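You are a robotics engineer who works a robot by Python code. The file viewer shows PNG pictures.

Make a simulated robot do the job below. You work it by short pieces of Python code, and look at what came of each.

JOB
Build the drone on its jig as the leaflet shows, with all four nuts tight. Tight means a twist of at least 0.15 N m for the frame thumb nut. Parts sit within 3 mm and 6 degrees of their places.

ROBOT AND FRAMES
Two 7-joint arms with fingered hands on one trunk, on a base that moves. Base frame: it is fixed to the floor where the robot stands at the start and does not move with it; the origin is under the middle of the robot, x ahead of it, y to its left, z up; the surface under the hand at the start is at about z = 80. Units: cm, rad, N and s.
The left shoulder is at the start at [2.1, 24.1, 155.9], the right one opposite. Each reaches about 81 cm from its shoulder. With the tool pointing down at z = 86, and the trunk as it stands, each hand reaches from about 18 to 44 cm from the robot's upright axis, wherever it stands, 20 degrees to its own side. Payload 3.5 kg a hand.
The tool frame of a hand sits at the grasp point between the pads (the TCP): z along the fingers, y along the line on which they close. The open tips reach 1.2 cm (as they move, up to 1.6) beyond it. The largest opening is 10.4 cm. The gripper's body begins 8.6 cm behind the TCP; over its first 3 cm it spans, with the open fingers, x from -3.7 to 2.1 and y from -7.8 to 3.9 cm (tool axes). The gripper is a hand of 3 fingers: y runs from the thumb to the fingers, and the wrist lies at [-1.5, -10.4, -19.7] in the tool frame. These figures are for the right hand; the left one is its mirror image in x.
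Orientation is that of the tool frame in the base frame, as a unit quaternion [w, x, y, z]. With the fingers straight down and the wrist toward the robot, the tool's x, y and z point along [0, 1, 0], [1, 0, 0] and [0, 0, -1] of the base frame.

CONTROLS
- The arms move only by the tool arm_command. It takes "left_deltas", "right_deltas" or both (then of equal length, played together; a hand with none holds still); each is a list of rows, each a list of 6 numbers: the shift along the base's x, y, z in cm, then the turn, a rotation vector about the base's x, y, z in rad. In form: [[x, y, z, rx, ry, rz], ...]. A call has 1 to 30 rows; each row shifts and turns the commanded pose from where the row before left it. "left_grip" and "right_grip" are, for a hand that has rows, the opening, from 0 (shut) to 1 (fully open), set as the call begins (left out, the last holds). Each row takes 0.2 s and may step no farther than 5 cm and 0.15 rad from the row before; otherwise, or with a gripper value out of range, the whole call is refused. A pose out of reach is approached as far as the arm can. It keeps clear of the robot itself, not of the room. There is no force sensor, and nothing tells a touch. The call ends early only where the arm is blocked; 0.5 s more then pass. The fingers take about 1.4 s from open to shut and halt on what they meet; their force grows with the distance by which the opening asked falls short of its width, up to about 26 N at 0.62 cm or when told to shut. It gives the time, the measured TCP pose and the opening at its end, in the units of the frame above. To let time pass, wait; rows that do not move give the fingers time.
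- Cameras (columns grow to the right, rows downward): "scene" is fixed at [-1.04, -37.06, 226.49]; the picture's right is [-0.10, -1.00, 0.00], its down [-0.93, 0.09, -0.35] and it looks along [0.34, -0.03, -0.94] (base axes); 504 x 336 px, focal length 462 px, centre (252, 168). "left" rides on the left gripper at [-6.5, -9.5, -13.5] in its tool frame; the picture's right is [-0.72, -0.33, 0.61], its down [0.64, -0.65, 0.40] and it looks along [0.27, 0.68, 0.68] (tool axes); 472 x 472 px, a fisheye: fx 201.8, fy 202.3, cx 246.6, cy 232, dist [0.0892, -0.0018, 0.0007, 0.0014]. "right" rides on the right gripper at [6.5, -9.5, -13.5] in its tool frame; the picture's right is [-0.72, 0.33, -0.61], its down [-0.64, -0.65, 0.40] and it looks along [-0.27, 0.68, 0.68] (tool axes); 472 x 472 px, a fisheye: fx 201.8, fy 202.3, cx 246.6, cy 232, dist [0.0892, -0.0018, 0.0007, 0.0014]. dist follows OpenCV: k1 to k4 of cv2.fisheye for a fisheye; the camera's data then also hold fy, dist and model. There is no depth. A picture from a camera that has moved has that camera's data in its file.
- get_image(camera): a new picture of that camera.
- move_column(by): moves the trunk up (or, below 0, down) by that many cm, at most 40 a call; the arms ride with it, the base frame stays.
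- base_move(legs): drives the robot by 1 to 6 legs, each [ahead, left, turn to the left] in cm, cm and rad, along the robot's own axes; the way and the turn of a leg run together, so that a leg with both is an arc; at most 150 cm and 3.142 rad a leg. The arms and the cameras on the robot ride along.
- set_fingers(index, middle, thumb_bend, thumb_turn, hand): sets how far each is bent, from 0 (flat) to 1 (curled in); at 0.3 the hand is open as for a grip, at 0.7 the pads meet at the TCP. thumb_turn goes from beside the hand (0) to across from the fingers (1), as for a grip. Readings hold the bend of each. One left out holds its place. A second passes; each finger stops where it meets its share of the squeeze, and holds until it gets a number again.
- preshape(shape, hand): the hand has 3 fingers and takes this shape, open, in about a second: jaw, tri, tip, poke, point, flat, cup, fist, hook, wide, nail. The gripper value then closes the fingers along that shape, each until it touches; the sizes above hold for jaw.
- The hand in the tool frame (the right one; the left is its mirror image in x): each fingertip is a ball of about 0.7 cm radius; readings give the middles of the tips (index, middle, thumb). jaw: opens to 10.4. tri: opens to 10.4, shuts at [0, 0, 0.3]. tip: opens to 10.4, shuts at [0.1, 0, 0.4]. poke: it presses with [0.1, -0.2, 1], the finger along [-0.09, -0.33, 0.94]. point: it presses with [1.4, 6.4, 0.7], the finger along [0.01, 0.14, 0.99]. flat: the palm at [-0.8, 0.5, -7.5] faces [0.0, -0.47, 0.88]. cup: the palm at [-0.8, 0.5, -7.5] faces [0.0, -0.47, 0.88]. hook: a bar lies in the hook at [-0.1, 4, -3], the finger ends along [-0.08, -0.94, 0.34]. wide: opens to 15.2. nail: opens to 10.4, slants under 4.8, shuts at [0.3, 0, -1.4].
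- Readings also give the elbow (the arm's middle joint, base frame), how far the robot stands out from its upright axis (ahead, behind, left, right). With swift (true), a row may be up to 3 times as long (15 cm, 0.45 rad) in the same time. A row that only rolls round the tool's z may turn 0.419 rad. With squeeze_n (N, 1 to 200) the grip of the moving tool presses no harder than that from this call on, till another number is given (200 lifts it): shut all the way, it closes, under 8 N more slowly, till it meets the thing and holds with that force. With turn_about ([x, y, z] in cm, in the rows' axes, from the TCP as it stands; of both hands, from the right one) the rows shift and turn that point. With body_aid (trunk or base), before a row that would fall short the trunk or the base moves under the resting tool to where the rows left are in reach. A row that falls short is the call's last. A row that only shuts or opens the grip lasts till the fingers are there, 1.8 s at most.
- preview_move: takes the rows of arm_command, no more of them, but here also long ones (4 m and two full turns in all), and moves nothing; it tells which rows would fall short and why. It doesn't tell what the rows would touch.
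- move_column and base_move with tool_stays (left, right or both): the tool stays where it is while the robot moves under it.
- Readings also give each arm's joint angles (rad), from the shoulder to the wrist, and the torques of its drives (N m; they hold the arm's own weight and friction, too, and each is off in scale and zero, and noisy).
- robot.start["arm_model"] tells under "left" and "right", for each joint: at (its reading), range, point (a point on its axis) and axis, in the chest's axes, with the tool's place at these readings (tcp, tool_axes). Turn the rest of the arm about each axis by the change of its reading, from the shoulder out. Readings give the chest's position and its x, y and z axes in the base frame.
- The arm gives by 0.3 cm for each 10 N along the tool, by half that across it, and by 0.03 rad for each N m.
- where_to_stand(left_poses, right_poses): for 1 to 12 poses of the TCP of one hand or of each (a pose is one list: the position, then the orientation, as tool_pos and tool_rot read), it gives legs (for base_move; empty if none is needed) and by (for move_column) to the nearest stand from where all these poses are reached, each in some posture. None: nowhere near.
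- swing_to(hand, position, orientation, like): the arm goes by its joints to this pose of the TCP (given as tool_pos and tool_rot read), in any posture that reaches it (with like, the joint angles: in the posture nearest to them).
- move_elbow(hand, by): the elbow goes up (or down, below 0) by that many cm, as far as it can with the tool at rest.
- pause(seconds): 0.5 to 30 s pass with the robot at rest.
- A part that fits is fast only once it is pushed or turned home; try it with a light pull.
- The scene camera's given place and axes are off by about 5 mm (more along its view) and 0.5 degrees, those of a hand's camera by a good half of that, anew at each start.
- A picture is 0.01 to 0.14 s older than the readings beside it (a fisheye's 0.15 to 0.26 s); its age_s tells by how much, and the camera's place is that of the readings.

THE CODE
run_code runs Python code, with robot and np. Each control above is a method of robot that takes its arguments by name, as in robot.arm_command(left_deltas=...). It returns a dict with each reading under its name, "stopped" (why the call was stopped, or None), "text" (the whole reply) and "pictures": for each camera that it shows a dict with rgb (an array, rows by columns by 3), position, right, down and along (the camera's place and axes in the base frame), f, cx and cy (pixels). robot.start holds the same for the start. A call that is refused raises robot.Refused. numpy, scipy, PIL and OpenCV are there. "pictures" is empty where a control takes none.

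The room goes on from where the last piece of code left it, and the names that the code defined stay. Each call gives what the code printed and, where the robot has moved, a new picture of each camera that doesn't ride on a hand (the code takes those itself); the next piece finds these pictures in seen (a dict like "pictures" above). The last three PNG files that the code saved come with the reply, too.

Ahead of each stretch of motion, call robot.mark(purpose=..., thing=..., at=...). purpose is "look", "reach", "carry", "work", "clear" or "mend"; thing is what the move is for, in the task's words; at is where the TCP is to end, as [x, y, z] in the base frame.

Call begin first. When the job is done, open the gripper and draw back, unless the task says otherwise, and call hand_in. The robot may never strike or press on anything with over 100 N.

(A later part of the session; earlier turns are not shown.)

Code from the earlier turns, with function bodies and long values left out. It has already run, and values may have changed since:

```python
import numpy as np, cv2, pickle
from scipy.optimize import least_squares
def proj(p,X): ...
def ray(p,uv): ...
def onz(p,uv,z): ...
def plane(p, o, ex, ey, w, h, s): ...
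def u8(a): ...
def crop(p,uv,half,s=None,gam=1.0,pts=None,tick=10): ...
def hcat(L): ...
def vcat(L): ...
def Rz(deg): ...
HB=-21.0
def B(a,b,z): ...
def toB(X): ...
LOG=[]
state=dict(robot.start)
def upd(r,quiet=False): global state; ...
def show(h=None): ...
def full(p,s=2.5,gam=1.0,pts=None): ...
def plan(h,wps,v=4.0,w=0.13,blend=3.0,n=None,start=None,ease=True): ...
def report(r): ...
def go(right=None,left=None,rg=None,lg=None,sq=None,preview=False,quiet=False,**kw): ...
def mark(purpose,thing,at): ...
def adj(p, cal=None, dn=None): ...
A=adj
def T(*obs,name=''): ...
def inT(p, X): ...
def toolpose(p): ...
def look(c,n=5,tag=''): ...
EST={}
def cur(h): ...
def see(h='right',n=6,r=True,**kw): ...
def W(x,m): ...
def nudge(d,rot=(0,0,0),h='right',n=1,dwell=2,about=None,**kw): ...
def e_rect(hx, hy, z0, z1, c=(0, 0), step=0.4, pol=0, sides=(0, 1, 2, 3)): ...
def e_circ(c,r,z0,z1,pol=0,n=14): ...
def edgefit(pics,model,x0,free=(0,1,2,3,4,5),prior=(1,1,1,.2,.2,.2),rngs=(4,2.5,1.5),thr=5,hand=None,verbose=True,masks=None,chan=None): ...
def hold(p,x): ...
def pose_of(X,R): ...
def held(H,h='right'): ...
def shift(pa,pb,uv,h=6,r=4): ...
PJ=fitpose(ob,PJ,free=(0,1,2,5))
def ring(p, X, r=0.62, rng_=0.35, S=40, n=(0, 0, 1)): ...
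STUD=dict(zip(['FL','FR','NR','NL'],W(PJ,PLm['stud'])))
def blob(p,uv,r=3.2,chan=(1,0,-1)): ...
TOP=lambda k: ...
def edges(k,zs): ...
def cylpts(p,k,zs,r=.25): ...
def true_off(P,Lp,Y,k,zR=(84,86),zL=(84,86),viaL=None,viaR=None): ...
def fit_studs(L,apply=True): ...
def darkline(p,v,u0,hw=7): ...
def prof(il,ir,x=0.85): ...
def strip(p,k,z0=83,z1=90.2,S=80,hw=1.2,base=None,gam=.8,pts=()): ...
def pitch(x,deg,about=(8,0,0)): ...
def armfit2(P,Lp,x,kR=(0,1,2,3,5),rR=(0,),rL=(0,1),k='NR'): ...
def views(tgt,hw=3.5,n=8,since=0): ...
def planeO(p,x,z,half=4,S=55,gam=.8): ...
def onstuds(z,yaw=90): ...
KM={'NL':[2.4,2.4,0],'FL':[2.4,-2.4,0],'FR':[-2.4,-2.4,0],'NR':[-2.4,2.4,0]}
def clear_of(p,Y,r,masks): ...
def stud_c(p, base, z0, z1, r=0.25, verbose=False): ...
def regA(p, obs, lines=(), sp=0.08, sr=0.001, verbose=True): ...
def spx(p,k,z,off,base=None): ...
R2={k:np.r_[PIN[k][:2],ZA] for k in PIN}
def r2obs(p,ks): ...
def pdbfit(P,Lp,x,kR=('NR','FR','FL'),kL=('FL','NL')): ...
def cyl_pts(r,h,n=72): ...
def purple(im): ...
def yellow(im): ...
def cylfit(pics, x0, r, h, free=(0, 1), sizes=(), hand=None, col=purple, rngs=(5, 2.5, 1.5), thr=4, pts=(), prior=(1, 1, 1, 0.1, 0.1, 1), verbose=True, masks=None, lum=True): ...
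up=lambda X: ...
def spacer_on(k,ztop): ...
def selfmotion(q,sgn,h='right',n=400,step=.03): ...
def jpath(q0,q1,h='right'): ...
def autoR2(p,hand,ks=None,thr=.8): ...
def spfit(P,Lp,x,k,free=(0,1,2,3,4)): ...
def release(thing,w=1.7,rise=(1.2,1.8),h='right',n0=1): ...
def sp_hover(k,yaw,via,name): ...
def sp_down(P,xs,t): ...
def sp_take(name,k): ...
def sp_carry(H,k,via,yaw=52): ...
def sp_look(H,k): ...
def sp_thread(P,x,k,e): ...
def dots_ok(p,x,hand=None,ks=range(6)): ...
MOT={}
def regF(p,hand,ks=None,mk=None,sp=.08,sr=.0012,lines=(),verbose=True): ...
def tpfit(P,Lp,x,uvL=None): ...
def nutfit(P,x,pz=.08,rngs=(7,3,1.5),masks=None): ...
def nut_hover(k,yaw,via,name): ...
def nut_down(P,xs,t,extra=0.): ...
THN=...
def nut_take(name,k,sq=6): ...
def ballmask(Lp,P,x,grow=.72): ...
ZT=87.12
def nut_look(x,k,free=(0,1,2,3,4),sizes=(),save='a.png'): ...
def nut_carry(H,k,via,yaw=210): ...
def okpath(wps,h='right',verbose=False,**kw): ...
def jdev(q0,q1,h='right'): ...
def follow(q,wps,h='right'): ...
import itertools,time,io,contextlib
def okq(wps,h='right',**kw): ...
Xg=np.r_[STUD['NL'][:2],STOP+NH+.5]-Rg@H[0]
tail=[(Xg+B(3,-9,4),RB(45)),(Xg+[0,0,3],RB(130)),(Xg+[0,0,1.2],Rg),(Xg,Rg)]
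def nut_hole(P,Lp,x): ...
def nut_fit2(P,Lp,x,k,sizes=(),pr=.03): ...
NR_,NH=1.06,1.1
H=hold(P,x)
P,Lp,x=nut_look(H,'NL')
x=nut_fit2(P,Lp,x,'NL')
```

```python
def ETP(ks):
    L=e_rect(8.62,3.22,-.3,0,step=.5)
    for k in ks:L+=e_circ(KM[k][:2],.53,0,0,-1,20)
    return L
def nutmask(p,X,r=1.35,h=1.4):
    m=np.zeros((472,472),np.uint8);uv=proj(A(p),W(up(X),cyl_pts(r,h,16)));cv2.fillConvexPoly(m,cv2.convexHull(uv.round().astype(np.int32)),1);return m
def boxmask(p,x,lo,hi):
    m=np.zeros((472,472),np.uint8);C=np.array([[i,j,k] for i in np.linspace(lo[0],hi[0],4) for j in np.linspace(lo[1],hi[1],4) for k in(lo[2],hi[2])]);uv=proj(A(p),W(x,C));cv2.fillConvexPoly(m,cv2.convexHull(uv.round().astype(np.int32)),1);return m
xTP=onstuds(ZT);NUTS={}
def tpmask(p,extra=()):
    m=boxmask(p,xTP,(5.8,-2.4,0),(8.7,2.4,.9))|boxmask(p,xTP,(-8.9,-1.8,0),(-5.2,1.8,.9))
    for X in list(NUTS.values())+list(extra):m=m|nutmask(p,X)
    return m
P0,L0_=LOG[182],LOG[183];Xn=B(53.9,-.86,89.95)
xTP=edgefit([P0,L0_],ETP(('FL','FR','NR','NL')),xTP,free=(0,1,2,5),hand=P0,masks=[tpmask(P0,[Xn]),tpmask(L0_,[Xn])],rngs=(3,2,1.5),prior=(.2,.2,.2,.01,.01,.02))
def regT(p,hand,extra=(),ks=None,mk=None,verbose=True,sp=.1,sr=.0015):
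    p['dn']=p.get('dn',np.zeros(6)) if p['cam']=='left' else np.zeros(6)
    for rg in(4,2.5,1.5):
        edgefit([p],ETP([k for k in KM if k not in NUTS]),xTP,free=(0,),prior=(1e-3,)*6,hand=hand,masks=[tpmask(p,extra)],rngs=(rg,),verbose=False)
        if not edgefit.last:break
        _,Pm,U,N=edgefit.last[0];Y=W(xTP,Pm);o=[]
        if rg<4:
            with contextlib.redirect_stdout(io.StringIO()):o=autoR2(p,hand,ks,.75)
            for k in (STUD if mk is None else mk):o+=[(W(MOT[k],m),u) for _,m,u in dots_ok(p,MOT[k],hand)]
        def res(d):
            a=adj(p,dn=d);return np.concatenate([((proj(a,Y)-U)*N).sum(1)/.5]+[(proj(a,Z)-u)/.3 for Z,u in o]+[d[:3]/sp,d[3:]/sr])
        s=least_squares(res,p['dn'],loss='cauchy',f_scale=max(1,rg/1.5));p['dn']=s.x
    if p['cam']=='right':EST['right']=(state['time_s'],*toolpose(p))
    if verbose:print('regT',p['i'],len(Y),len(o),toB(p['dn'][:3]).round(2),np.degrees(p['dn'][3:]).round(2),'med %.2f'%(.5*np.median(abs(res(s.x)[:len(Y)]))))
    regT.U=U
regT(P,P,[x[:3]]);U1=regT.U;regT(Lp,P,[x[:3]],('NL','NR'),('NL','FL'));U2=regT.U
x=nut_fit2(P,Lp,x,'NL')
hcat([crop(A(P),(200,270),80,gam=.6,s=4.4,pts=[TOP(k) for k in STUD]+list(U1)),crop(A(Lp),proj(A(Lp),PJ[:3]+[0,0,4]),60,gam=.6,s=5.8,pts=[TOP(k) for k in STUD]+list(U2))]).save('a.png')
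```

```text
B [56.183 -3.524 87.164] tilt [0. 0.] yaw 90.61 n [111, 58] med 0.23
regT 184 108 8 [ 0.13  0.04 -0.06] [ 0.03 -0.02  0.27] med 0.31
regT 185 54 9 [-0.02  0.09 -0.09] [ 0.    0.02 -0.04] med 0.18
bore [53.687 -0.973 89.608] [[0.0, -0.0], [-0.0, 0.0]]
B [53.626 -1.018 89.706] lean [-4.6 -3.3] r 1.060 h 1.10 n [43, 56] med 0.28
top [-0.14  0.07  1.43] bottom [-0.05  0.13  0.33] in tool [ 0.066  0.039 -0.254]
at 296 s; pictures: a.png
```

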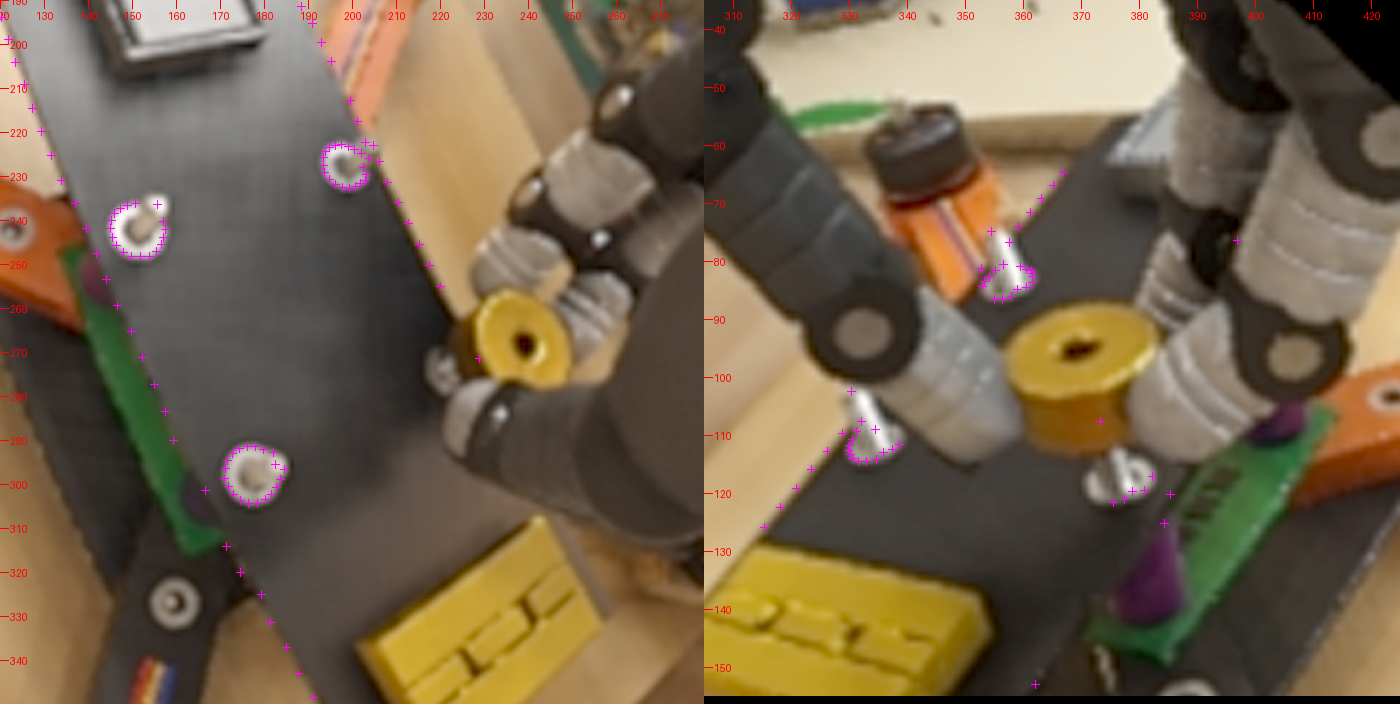

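```python
def nut_look(x,k,save='a.png',fit=True):
    P=see(r=False);Lp=see('left');x=held(x) if isinstance(x,tuple) else x
    regT(P,P,[x[:3]]);regT(Lp,P,[x[:3]],('NL','NR'),('NL','FL'))
    x=cylfit([P,Lp],x,NR_,NH,free=(0,1,2),prior=(.3,.3,.3,.07,.07,1),masks=[THN,ballmask(Lp,P,x)],rngs=(4,2),col=yellow,verbose=False)
    if fit:x=nut_fit2(P,Lp,x,k)
    else:print('top',toB(x[:3]-TOP(k)).round(2),'in tool',inT(P,x[:3]))
    G=cylfit.last
    hcat([strip(P,k,85,91),strip(Lp,k,85,91),crop(A(P),(230,270),30,gam=.7,s=9),crop(A(Lp),proj(A(Lp),x[:3]-[0,0,1.]),30,gam=.7,s=9)]).save(save)
    return P,Lp,x
H=hold(P,x)
r=upd(robot.arm_command(right_deltas=[[*B(.04,-.13,-.1),0,0,0],[0,0,-.15,0,0,0],[0,0,-.2,0,0,0],[0,0,-.2,0,0,0],[0.]*6,[0.]*6]));report(r);show('right')
P,Lp,x=nut_look(H,'NL')
```

```text
right B [53.718 -1.145 89.05 ] rot/down [  -0.6    0.  -149.9] w 1.67 elbow [ 52.5 -20.  115.9] q [1.126, 0.042, -1.384, 0.84, 1.541, -1.82, -2.358]
t 297.2 chest [ 16.5 -13.7 130.3] [8.36, -19.46, 0.132]
regT 186 107 8 [ 0.   -0.01 -0.18] [ 0.03 -0.    0.18] med 0.31
regT 187 54 8 [-0.03  0.1  -0.08] [ 0.01  0.01 -0.01] med 0.22
bore [53.863 -1.168 89.003] [[-0.1, 0.2], [0.1, -0.2]]
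B [53.826 -1.163 89.104] lean [-0.4 -1.6] r 1.060 h 1.10 n [39, 55] med 0.30
top [ 0.06 -0.08  0.82] bottom [ 0.07 -0.05 -0.28] in tool [ 0.109 -0.034 -0.296]
at 297 s; pictures: scene, a.png
```

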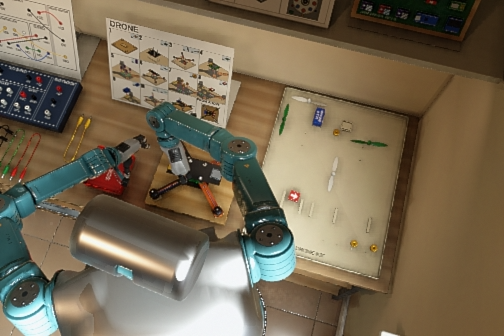

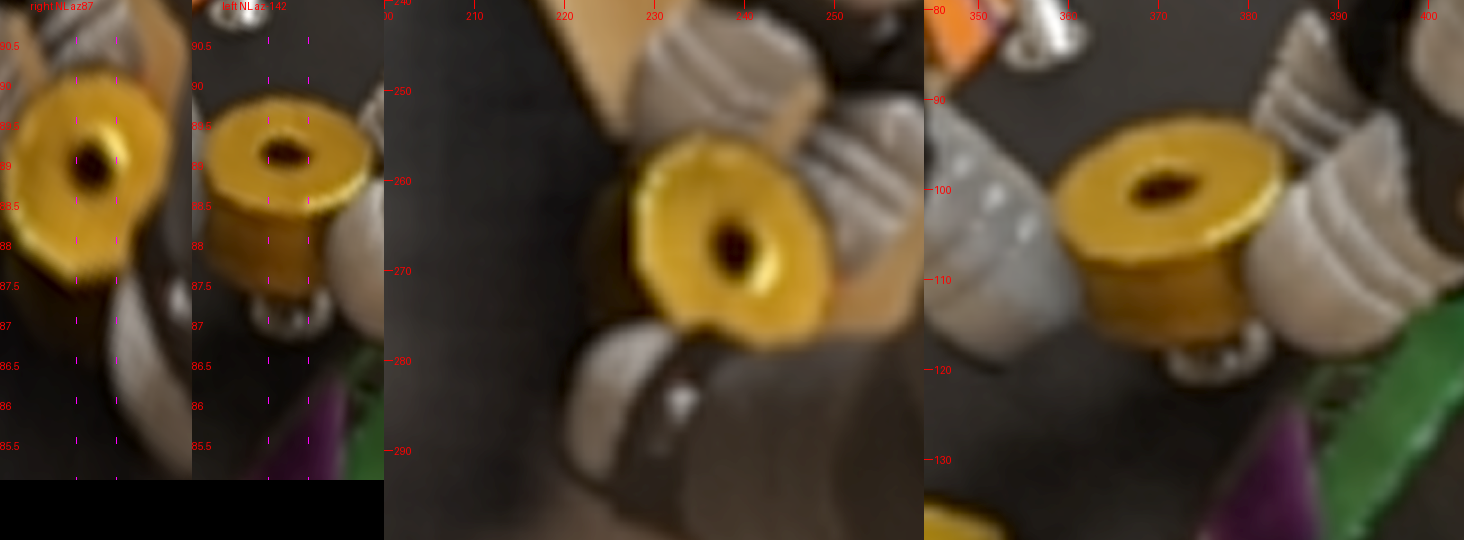

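```python
H=hold(P,x);z_prev=x[2];Lprev=Lp;Pprev=P
nudge(B(-.03,.02,-.3),n=2);show('right')
P,Lp,x=nut_look(H,'NL');print('dz',x[2]-z_prev,'left shift',shift(A(Lprev),A(Lp),proj(A(Lprev),x[:3]),8),'right shift',shift(A(Pprev),A(P),(238,267),8),state['right_joint torques'] if 'right_joint torques' in state else [k for k in state])
```

```text
right B [53.635 -1.124 88.65 ] rot/down [  -0.6    0.  -149.9] w 1.41 elbow [ 52.5 -19.7 116. ] q [1.122, 0.038, -1.386, 0.831, 1.538, -1.817, -2.365]
t 298.5 chest [ 16.5 -13.7 130.3] [8.36, -19.46, 0.132]
regT 188 108 8 [ 0.04 -0.03 -0.07] [ 0.04 -0.03  0.15] med 0.32
regT 189 50 10 [-0.03  0.1  -0.1 ] [-0.01  0.03 -0.02] med 0.23
bore [53.805 -1.097 88.726] [[-0.0, 0.2], [0.1, -0.1]]
B [53.737 -1.076 88.815] lean [-3.8  1.2] r 1.060 h 1.10 n [40, 57] med 0.22
top [-0.03  0.01  0.53] bottom [ 0.05 -0.02 -0.56] in tool [ 0.006 -0.024 -0.308]
dz -0.28869871763915 left shift [0.93 3.2 ] right shift [0.74 0.42] [17.12, -0.14, 4.37, 1.19, 0.0, -0.68, 0.11]
at 299 s; pictures: scene, a.png
```

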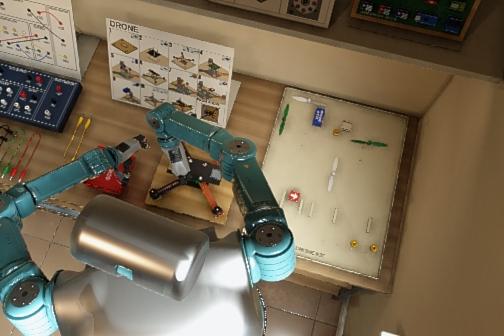

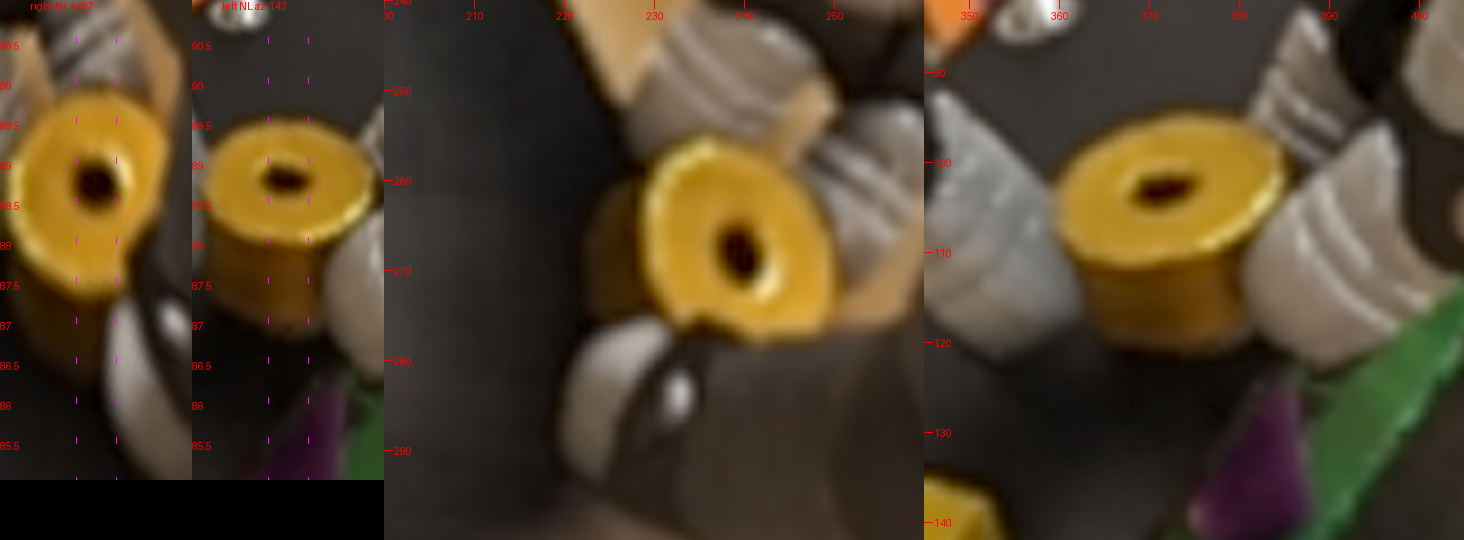

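```python
H=hold(P,x);z_prev=x[2];Lprev=Lp;Pprev=P
nudge(B(0,0,-.3),n=2);show('right')
P,Lp,x=nut_look(H,'NL');print('dz',x[2]-z_prev,'left shift',shift(A(Lprev),A(Lp),proj(A(Lprev),x[:3]),8),'right shift',shift(A(Pprev),A(P),(238,267),8),state['right_joint torques'])
```

```text
right B [53.769 -1.083 88.51 ] rot/down [  -0.6    0.  -149.9] w 1.48 elbow [ 52.3 -19.6 115.9] q [1.122, 0.033, -1.386, 0.82, 1.534, -1.815, -2.37]
t 299.5 chest [ 16.5 -13.7 130.3] [8.36, -19.46, 0.132]
regT 190 105 7 [-0.07 -0.07 -0.14] [ 0.01 -0.01  0.2 ] med 0.31
regT 191 52 9 [-0.04  0.1  -0.08] [-0.01  0.03  0.  ] med 0.25
bore [53.787 -1.104 88.719] [[-0.0, 0.2], [0.1, -0.1]]
B [53.759 -1.093 88.838] lean [-1.2 -0. ] r 1.060 h 1.10 n [41, 54] med 0.25
top [-0.   -0.01  0.56] bottom [ 0.02 -0.01 -0.54] in tool [ 0.047 -0.045 -0.449]
dz 0.022992487832723896 left shift [-0.11  0.15] right shift [ 0.65 -0.55] [15.05, 0.19, 3.62, 0.9, -0.22, -0.14, 0.03]
at 300 s; pictures: scene, a.png
```

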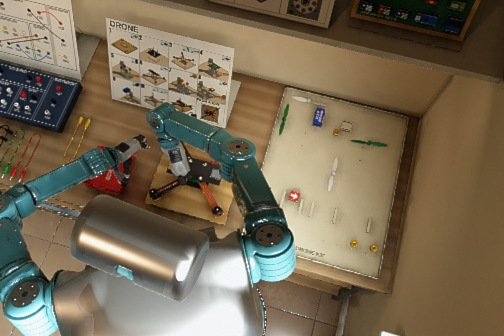

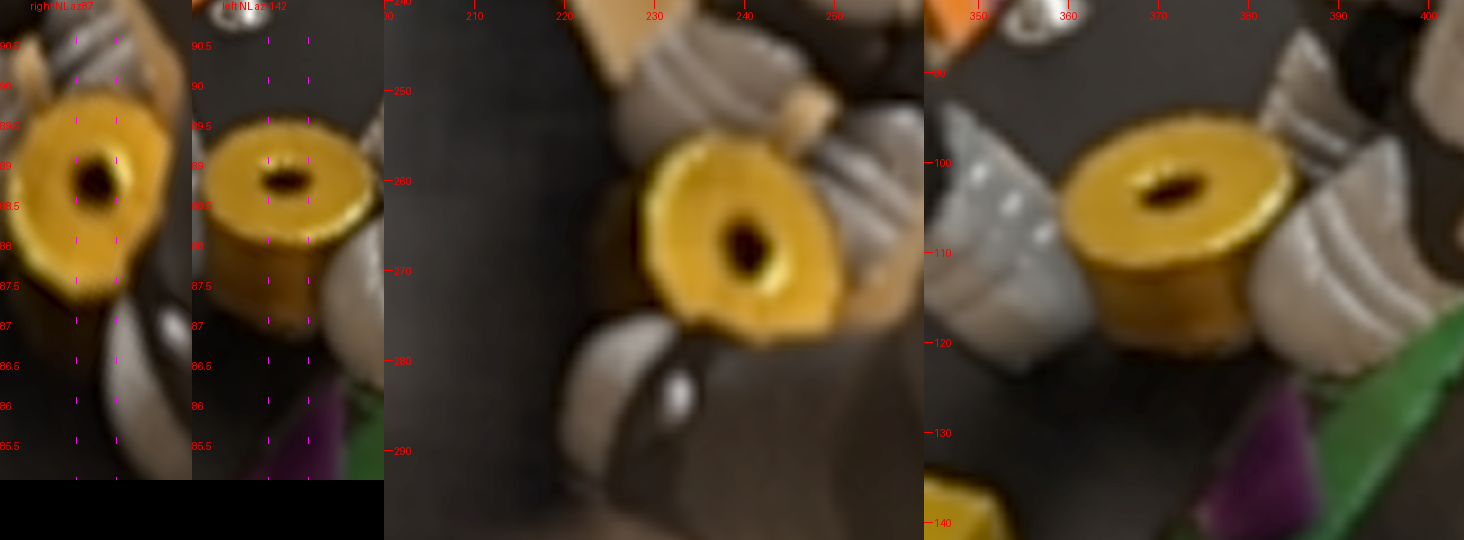

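```python
def rollrows(deg,w=.3,dz=0.,ease=True):
    a=np.radians(deg);n=max(1,int(np.ceil(abs(a)/w)));wt=np.ones(n)
    if ease and n>=4:wt=np.r_[.5,np.ones(n-1),.5]
    return [[0.,0.,float(dz*t),0.,0.,float(a*t)] for t in wt/wt.sum()]
def yaw_now():
    R=Rz(-HB)@cur('right')[1];return (np.degrees(np.arctan2(R[1,1],R[0,1]))+90)%360-90
z_prev=x[2];Lprev=Lp;x_prev=x.copy()
mark('work','first thumb nut: turn clockwise',cur('right')[0])
rows=rollrows(-200,.26)+[[0.]*6]*2
print(robot.preview_move(right_deltas=rows)['text'][:100])
r=upd(robot.arm_command(right_deltas=rows));report(r);show('right');print(state['right_joint torques'],state['right_fingertips'])
P,Lp,x=nut_look(x,'NL');print('dz',x[2]-z_prev,'left shift',shift(A(Lprev),A(Lp),proj(A(Lprev),x_prev[:3]),7))
```

```text
every row is in reach
right fingertips at the last pose, as now bent (base frame): [[51.1, -19.7, 87
right B [53.84  -1.238 88.35 ] rot/down [ 0.2 -0.4  9.7] w 1.59 elbow [ 40.2 -31.7 101.8] q [0.351, 0.171, -0.902, 1.861, -0.281, -1.67, 1.175]
t 303.0 chest [ 16.7 -13.7 130.3] [8.36, -19.46, 0.132]
[8.32, -1.91, 2.8, 2.72, -0.36, 0.16, -0.02] [[0.75, 1.33, 0.44], [-0.86, 1.21, 0.31], [0.13, -1.76, 0.32]]
regT 192 24 3 [ 0.12 -0.03 -0.14] [ 0.01 -0.01  1.25] med 0.11
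regT 193 30 9 [-0.03  0.09 -0.08] [-0.03  0.03  0.03] med 0.30
bore [53.805 -1.094 88.662] [[0.1, -0.1], [0.1, 0.0]]
B [53.777 -1.077 88.781] lean [0.9 0.1] r 1.060 h 1.10 n [44, 57] med 0.28
top [0.01 0.01 0.5 ] bottom [-0.    0.01 -0.6 ] in tool [ 0.107 -0.181 -0.568]
dz -0.05747752096702641 left shift [0.88 0.74]
at 303 s; pictures: scene, a.png
```

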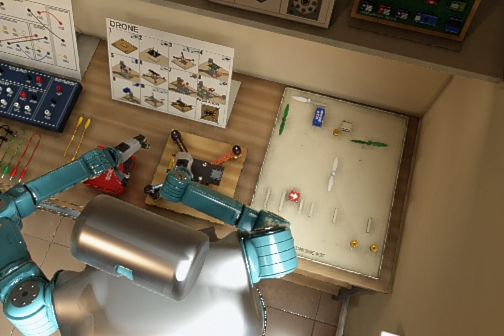

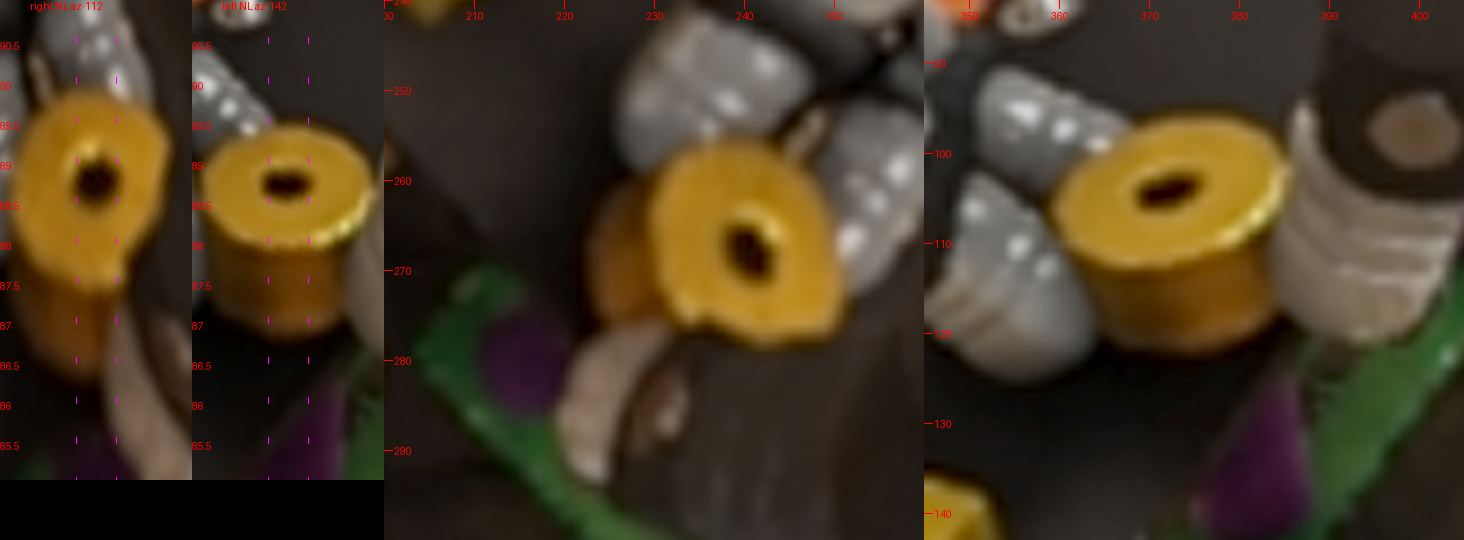

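```python
Z6=[0.]*6
def wind(deg,d=(0,0,0),w=.41,op=3.0):
    rows=[[*[float(v) for v in d],0.,0.,0.]]+rollrows(deg,w)
    r=upd(robot.arm_command(right_deltas=rows,right_grip=op/10.4));report(r);return not(r['stopped'] or 'out of reach' in r['text'])
def turn(deg,sq=10,w=.36,dwell=0):
    rows=[Z6]+rollrows(-deg,w)+[Z6]*dwell
    r=upd(robot.arm_command(right_deltas=rows,right_grip=0.,squeeze_n=sq));report(r);return not(r['stopped'] or 'out of reach' in r['text'])
def nut_z(k,x0,L=None):
    # height of the nut's top on its stud, from the watching camera
    Lp=see('left') if L is None else L;regT(Lp,see(r=False),[x0[:3]],('NL','NR'),('NL','FL'),verbose=False)
    u=blob(Lp,ring(Lp,x0[:3],.6,rng_=.35),4,(-1,-1,0));a=A(Lp);d=ray(a,u);c=a['position'];t=((STUD[k]-c)[:2]@d[:2])/(d[:2]@d[:2]);return (c+t*d)[2],Lp
print(robot.preview_move(right_deltas=rollrows(210,.41))['text'][:90])
print('before',nut_z('NL',x,Lp)[0])
t0=state['time_s'];wind(210,B(-.05,.06,.45));show('right');z1,L1=nut_z('NL',x);P1=LOG[-1];print('after wind',z1,state['time_s']-t0)
turn(210,dwell=1);show('right');z2,L2=nut_z('NL',x);P2=LOG[-1];print('after turn',z2,state['time_s']-t0,state['right_joint torques'])
vcat([hcat([crop(A(p),(235,268),30,gam=.7,s=7),crop(A(l),proj(A(l),x[:3]-[0,0,.7]),30,gam=.6,s=7)]) for p,l in((P1,L1),(P2,L2))]).save('a.png')
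```

```text
every row is in reach
right fingertips at the last pose, as now bent (base frame): [[48.8,
before 88.67841099160813
right B [53.902 -1.01  88.77 ] rot/down [  -0.6   -0.1 -140.2] w 3.1 elbow [ 52.  -18.3 116.6] q [1.15, -0.009, -1.447, 0.796, 1.518, -1.855, -2.505]
t 305.7 chest [ 16.7 -13.7 130.3] [8.36, -19.47, 0.132]
reg 195 42 med 0.03 [-0.003  0.163 -0.029] [ 0.021 -0.035  0.04 ]
after wind 88.67356335015297 2.6999999999999886
right B [53.915 -1.016 88.79 ] rot/down [ 0.2 -0.4  9.9] w 1.27 elbow [ 41.2 -31.6 102.4] q [0.386, 0.188, -0.937, 1.868, -0.251, -1.695, 1.206]
t 309.5 chest [ 16.7 -13.7 130.4] [8.36, -19.46, 0.132]
after turn 88.58293274556215 6.5 [9.93, -2.0, 2.81, 2.8, -0.5, -0.19, -0.03]
at 310 s; pictures: scene, a.png
```

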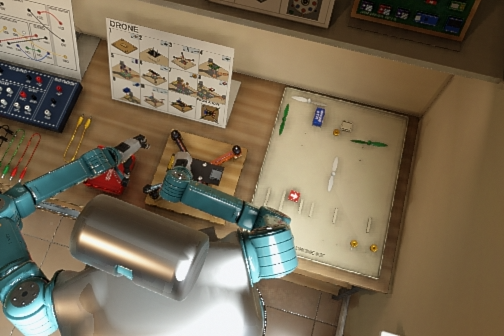

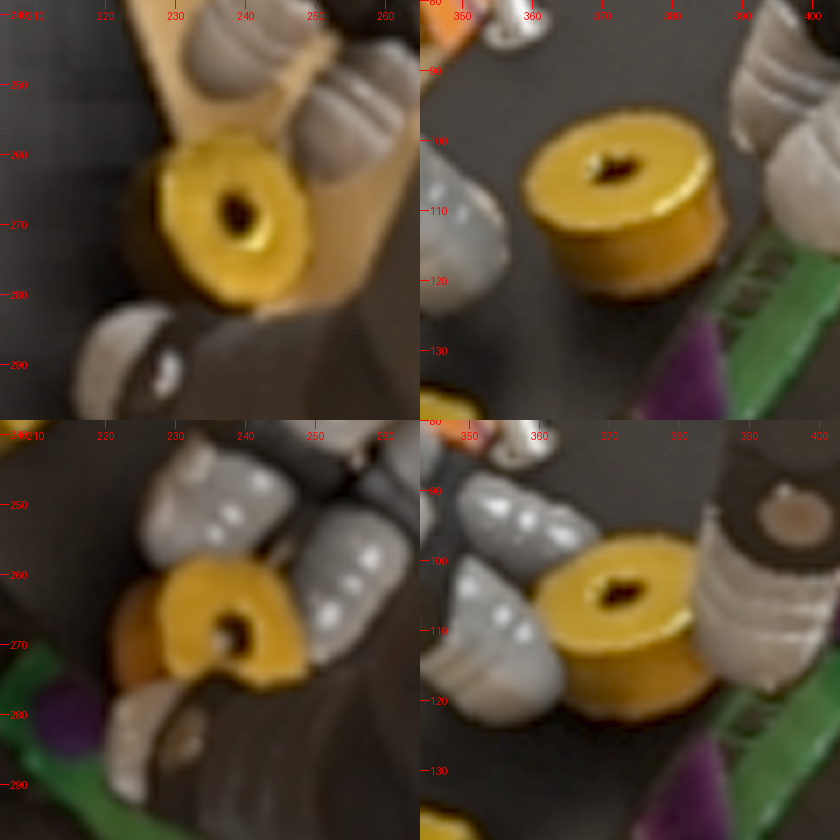

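```python
def nut_h(k,z0,P=None,Lp=None):
    P=P or see(r=False);Lp=Lp or see('left');X=np.r_[STUD[k][:2],z0];regT(Lp,P,[X],('NL','NR'),('NL','FL'),verbose=False)
    x=cylfit([Lp],up(X),NR_,NH,free=(0,1,2),prior=(.004,.004,1,1,1,1),masks=[ballmask(Lp,P,up(X))],rngs=(3,1.5,1.2),col=yellow,verbose=False)
    u=blob(Lp,ring(Lp,x[:3],.6,rng_=.35),4,(-1,-1,0));return x[2],P,Lp
print(nut_h('NL',88.75,P1,L1)[0])
HS=[];z=88.65
for i in range(3):
    if not wind(210,B(-.08,-.03,-.25) if i==0 else (0,0,-.06)):break
    z,P,Lp=nut_h('NL',z);HS.append((z,P,Lp));print('top %.3f'%z,'tcp',toB(cur('right')[0]),state['time_s'])
    if not turn(210):break
    print('   w',state['right_width'],state['right_joint torques'])
P=see(r=False);Lp=see('left')
vcat([hcat([crop(A(l),proj(A(l),x[:3]-[0,0,.7]),24,gam=.6,s=7) for _,p,l in HS+[(0,P,Lp)]]),hcat([crop(A(p),(235,268),24,gam=.7,s=7) for _,p,l in HS+[(0,P,Lp)]])]).save('a.png')
```

```text
88.7657778760467
reg 200 43 med 0.05 [ 0.021  0.156 -0.036] [-0.014 -0.039  0.053]
top 88.779 tcp [53.573 -1.134 88.453] 312.1
   w 1.23 [8.6, -3.98, 2.23, 3.6, 0.21, 0.53, 0.12]
top 88.591 tcp [53.465 -1.055 88.426] 319.3
   w 1.16 [9.83, -3.68, 2.41, 3.85, 0.07, 0.48, 0.13]
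reg 204 43 med 0.04 [ 0.01   0.17  -0.062] [0.003 0.009 0.044]
top 88.595 tcp [53.565 -1.092 88.446] 326.5
   w 1.12 [8.03, -3.42, 1.59, 3.3, 0.72, 0.51, 0.04]
reg 206 43 med 0.03 [-0.004  0.157 -0.014] [-0.014 -0.05   0.048]
at 330 s; pictures: scene, a.png
```

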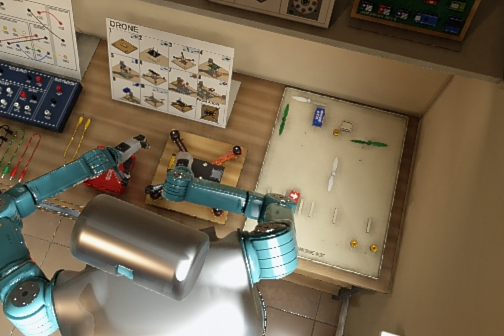

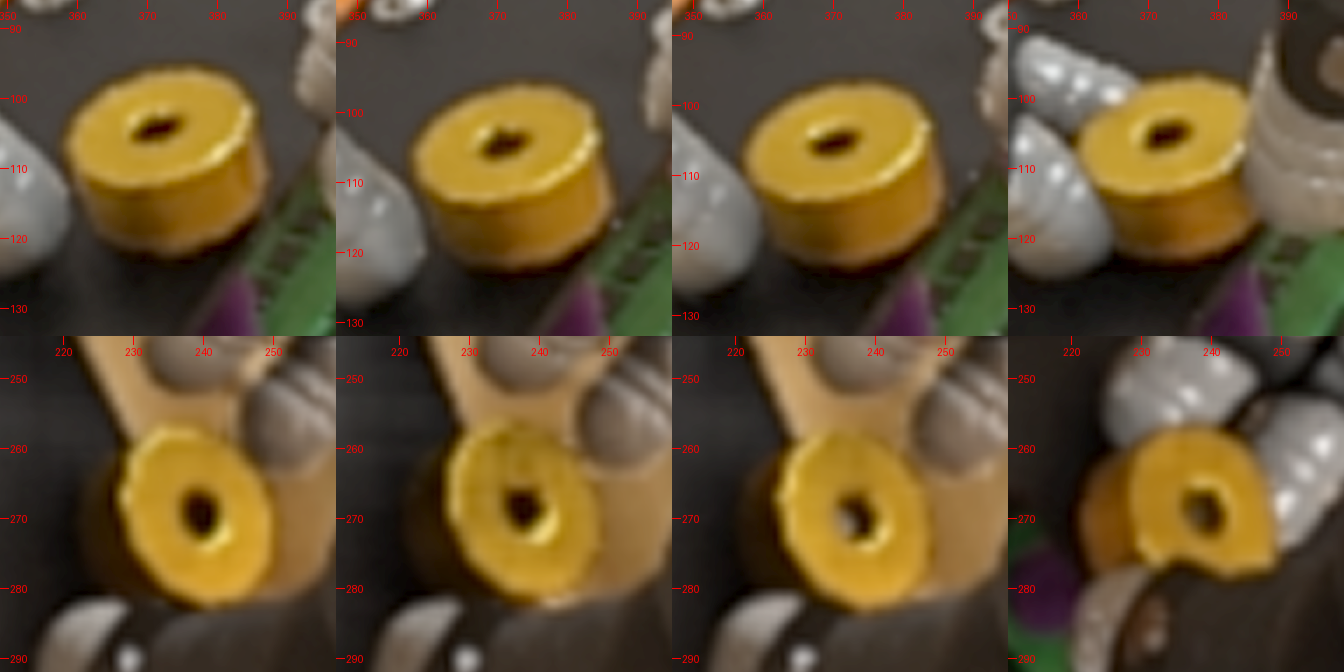

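```python
def rectL(p,X,hw,z0,z1,S=60):
    a=A(p);d=X-a['position'];n=np.cross(d,[0,0,1]);n/=np.linalg.norm(n)
    return plane(a,np.r_[X[:2],z1]-hw*n,n,[0,0,-1],2*hw,z1-z0,S).astype(np.float32)
def vshift(p0,p1,X,hw,z0,z1,r=.45,S=60,chan=None):
    a=rectL(p0,X,hw,z0,z1,S);b=rectL(p1,X,hw+r,z0-r,z1+r,S)
    if chan is not None:a=chan(a).astype(np.float32);b=chan(b).astype(np.float32)
    m=cv2.matchTemplate(b,a,cv2.TM_CCOEFF_NORMED);j,i=np.unravel_index(m.argmax(),m.shape);return np.array([i/S-r,-(j/S-r),m.max()])
Ls=[p for p in LOG[187:] if p['cam']=='left'];ref=HS[1][2]
for p in Ls:
    a=vshift(ref,p,STUD['NL'],.6,87.7,89.6,chan=yellow);b=vshift(ref,p,R2['NL'],.8,83.7,85.2);c=vshift(ref,p,W(xTP,[5.9,2.3,0]),.8,86.6,88.4)
    print(p['i'],'nut',a.round(2),'ring',b.round(2),'socket',c.round(2),'rel %.3f'%(a[1]-(b[1]+c[1])/2))
hcat([u8(255*(np.clip(rectL(p,STUD['NL'],1.3,85.5,90.2,60),0,255)/255)**.6) for p in Ls]).save('a.png')
```

```text
187 nut [-0.28  0.45  0.89] ring [-0.07  0.28  0.98] socket [0.2  0.25 0.98] rel 0.183
189 nut [-0.08  0.28  0.98] ring [-0.07  0.28  0.99] socket [0.2  0.25 0.99] rel 0.017
191 nut [-0.08  0.27  0.98] ring [-0.05  0.28  0.98] socket [0.2  0.25 0.99] rel 0.000
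193 nut [-0.03  0.22  0.94] ring [-0.08  0.27  0.98] socket [0.15 0.25 0.98] rel -0.042
195 nut [-0.1   0.2   0.98] ring [-0.1   0.28  0.99] socket [0.12 0.25 0.98] rel -0.067
197 nut [-0.05  0.12  0.96] ring [-0.13  0.27  0.98] socket [0.08 0.22 0.99] rel -0.125
200 nut [-0.03  0.2   0.99] ring [-0.1   0.32  0.99] socket [0.08 0.23 0.99] rel -0.075
202 nut [ 0. -0.  1.] ring [ 0. -0.  1.] socket [ 0. -0.  1.] rel 0.000
204 nut [-0.03  0.02  0.99] ring [-0.05  0.3   0.98] socket [0.03 0.12 0.99] rel -0.192
206 nut [-0.07  0.08  0.93] ring [-0.15  0.37  0.99] socket [0.07 0.35 0.99] rel -0.275
at 330 s; pictures: a.png
```

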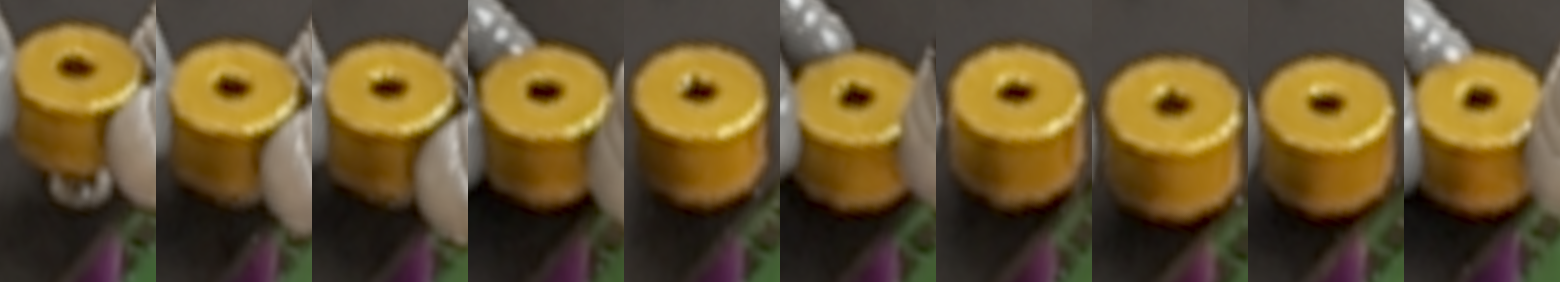

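```python
for k in STUD:
    S=np.r_[STUD[k][:2],88.4];out=[]
    for y in(230,240,250,260,270):
        X,R=cur('right');rows=[[float(v) for v in S-X]+[0.,0.,0.]]+rollrows(y-yaw_now(),.41)
        out.append((y,'every row' in robot.preview_move(right_deltas=rows)['text']))
    for y in(0,-10,-20,-30,-40,-50):
        rows=[[float(v) for v in S-X]+[0.,0.,0.]]+rollrows(y-yaw_now(),.2)
        out.append((y,'every row' in robot.preview_move(right_deltas=rows)['text']))
    print(k,[y for y,o in out if o])
```

```text
FL [230, 240, 0, -10, -20, -30, -40, -50]
FR [230, 240, 250, 260, 270, 0, -10, -20, -30, -40, -50]
NR [230, 240, 250, 260, 270, 0, -10, -20, -30, -40, -50]
NL [230, 240, 250, 260, 270, 0, -10, -20, -30, -40, -50]
at 330 s; pictures: scene
```

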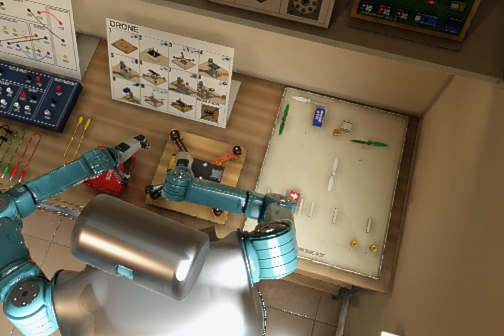

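```python
REFL=LOG[189]
def nut_rel(k,Lp,ref=None,z=88.83,others=('FL','FR')):
    ref=ref or REFL;a=vshift(ref,Lp,STUD[k],.55,z-1.0,z+.8,r=.8,chan=yellow);bs=[vshift(ref,Lp,STUD[o],.7,86.8,88.6,r=.4) for o in others];bs=[b for b in bs if b[2]>.9]
    return z+a[1]-(np.mean([b[1] for b in bs]) if bs else 0),a[2],len(bs)
for p in Ls:print(p['i'],np.round(nut_rel('NL',p),2),end='; ')
print()
HS=[];y=yaw_now()
for i in range(3):
    if not wind(245-yaw_now(),B(.08,0,-.03) if i==0 else (0,0,-.05)):break
    P=see(r=False);Lp=see('left');HS.append((P,Lp));print('top',np.round(nut_rel('NL',Lp),2),'tcp',toB(cur('right')[0]),state['time_s'])
    if not turn(240,w=.4):break
    print('   w',state['right_width'],state['right_joint torques'],toB(cur('right')[0]))
P=see(r=False);Lp=see('left');HS.append((P,Lp));print('top',np.round(nut_rel('NL',Lp),2))
vcat([hcat([crop(A(l),proj(A(l),TOP('NL')-[0,0,.3]),24,gam=.6,s=7) for p,l in HS]),hcat([crop(A(p),(235,268),24,gam=.7,s=7) for p,l in HS])]).save('a.png')
```

```text
187 [89.16  0.94  1.  ]; 189 [88.83  1.    2.  ]; 191 [88.87  0.97  2.  ]; 193 [88.78  0.88  1.  ]; 195 [88.76  0.92  1.  ]; 197 [88.68  0.89  1.  ]; 200 [88.71  0.94  1.  ]; 202 [88.53  0.92  1.  ]; 204 [88.56  0.94  1.  ]; 206 [88.58  0.86  1.  ]; 
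top [88.51  0.94  1.  ] tcp [53.129 -0.914 88.275] 334.1
   w 0.74 [7.71, 1.85, 3.76, 1.4, -0.77, -2.53, -0.28] [53.576 -0.664 88.37 ]
top [89.63  0.8   0.  ] tcp [53.64  -1.035 88.257] 341.3
   w 0.01 [8.05, 2.56, 3.86, 1.76, -0.85, -2.21, -0.11] [53.738 -0.806 88.44 ]
top [89.63  0.52  0.  ] tcp [53.487 -1.021 88.232] 349.8
   w 0.0 [11.11, -2.02, 3.72, 2.92, -0.73, 0.03, -0.01] [53.633 -1.007 88.22 ]
top [89.36  0.48  0.  ]
at 354 s; pictures: scene, a.png
```

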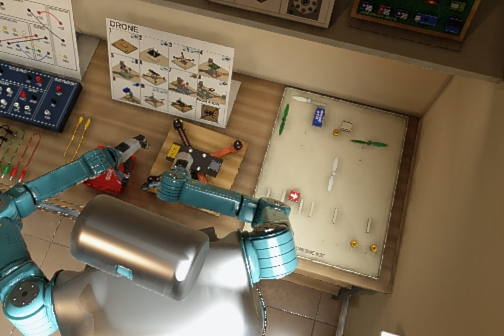

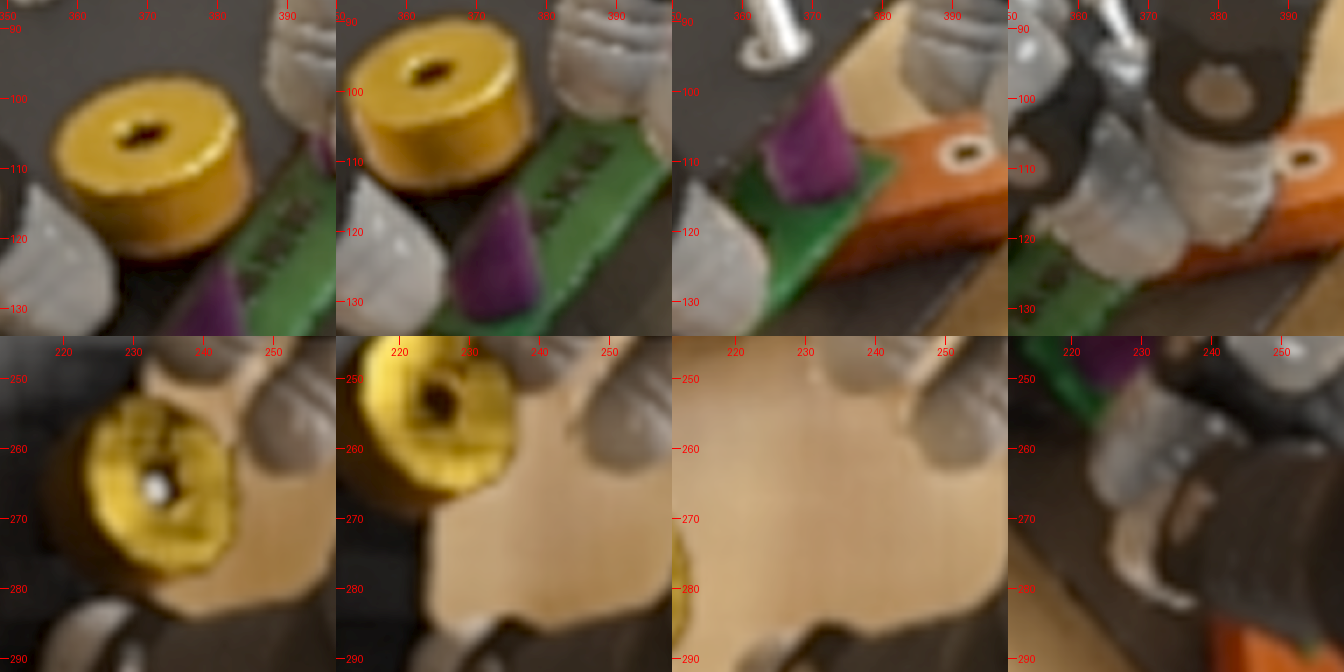

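```python
S1=look('scene');Sprev=[p for p in LOG if p['cam']=='scene'];print([p['i'] for p in Sprev])
hcat([full(A(P),1.6,.7),full(A(Lp),1.6,.7)]).save('a.png')
hcat([full(A(l),1.05,.7) for p,l in HS[:3]]).save('b.png')
hcat([crop(A(S1),(195,175),60,s=6),crop(A(Sprev[0]),(195,175),60,s=6)]).save('c.png');show()
```

```text
[0, 12, 215]
left B [54.557 15.951 86.24 ] rot/down [ -0.    0.2 -12. ] w 10.34 elbow [ 22.6  31.5 118.2] q [1.187, 0.531, -1.737, 1.504, 0.782, -0.604, 0.646]
right B [53.633 -1.007 88.22 ] rot/down [ 0.1 -0.2  4.5] w 0.0 elbow [ 43.4 -30.8 103.2] q [0.473, 0.213, -1.044, 1.824, -0.187, -1.761, 1.389]
t 353.9 chest [ 16.6 -13.6 130.2] [8.36, -19.46, 0.132]
at 354 s; pictures: a.png, b.png, c.png
```

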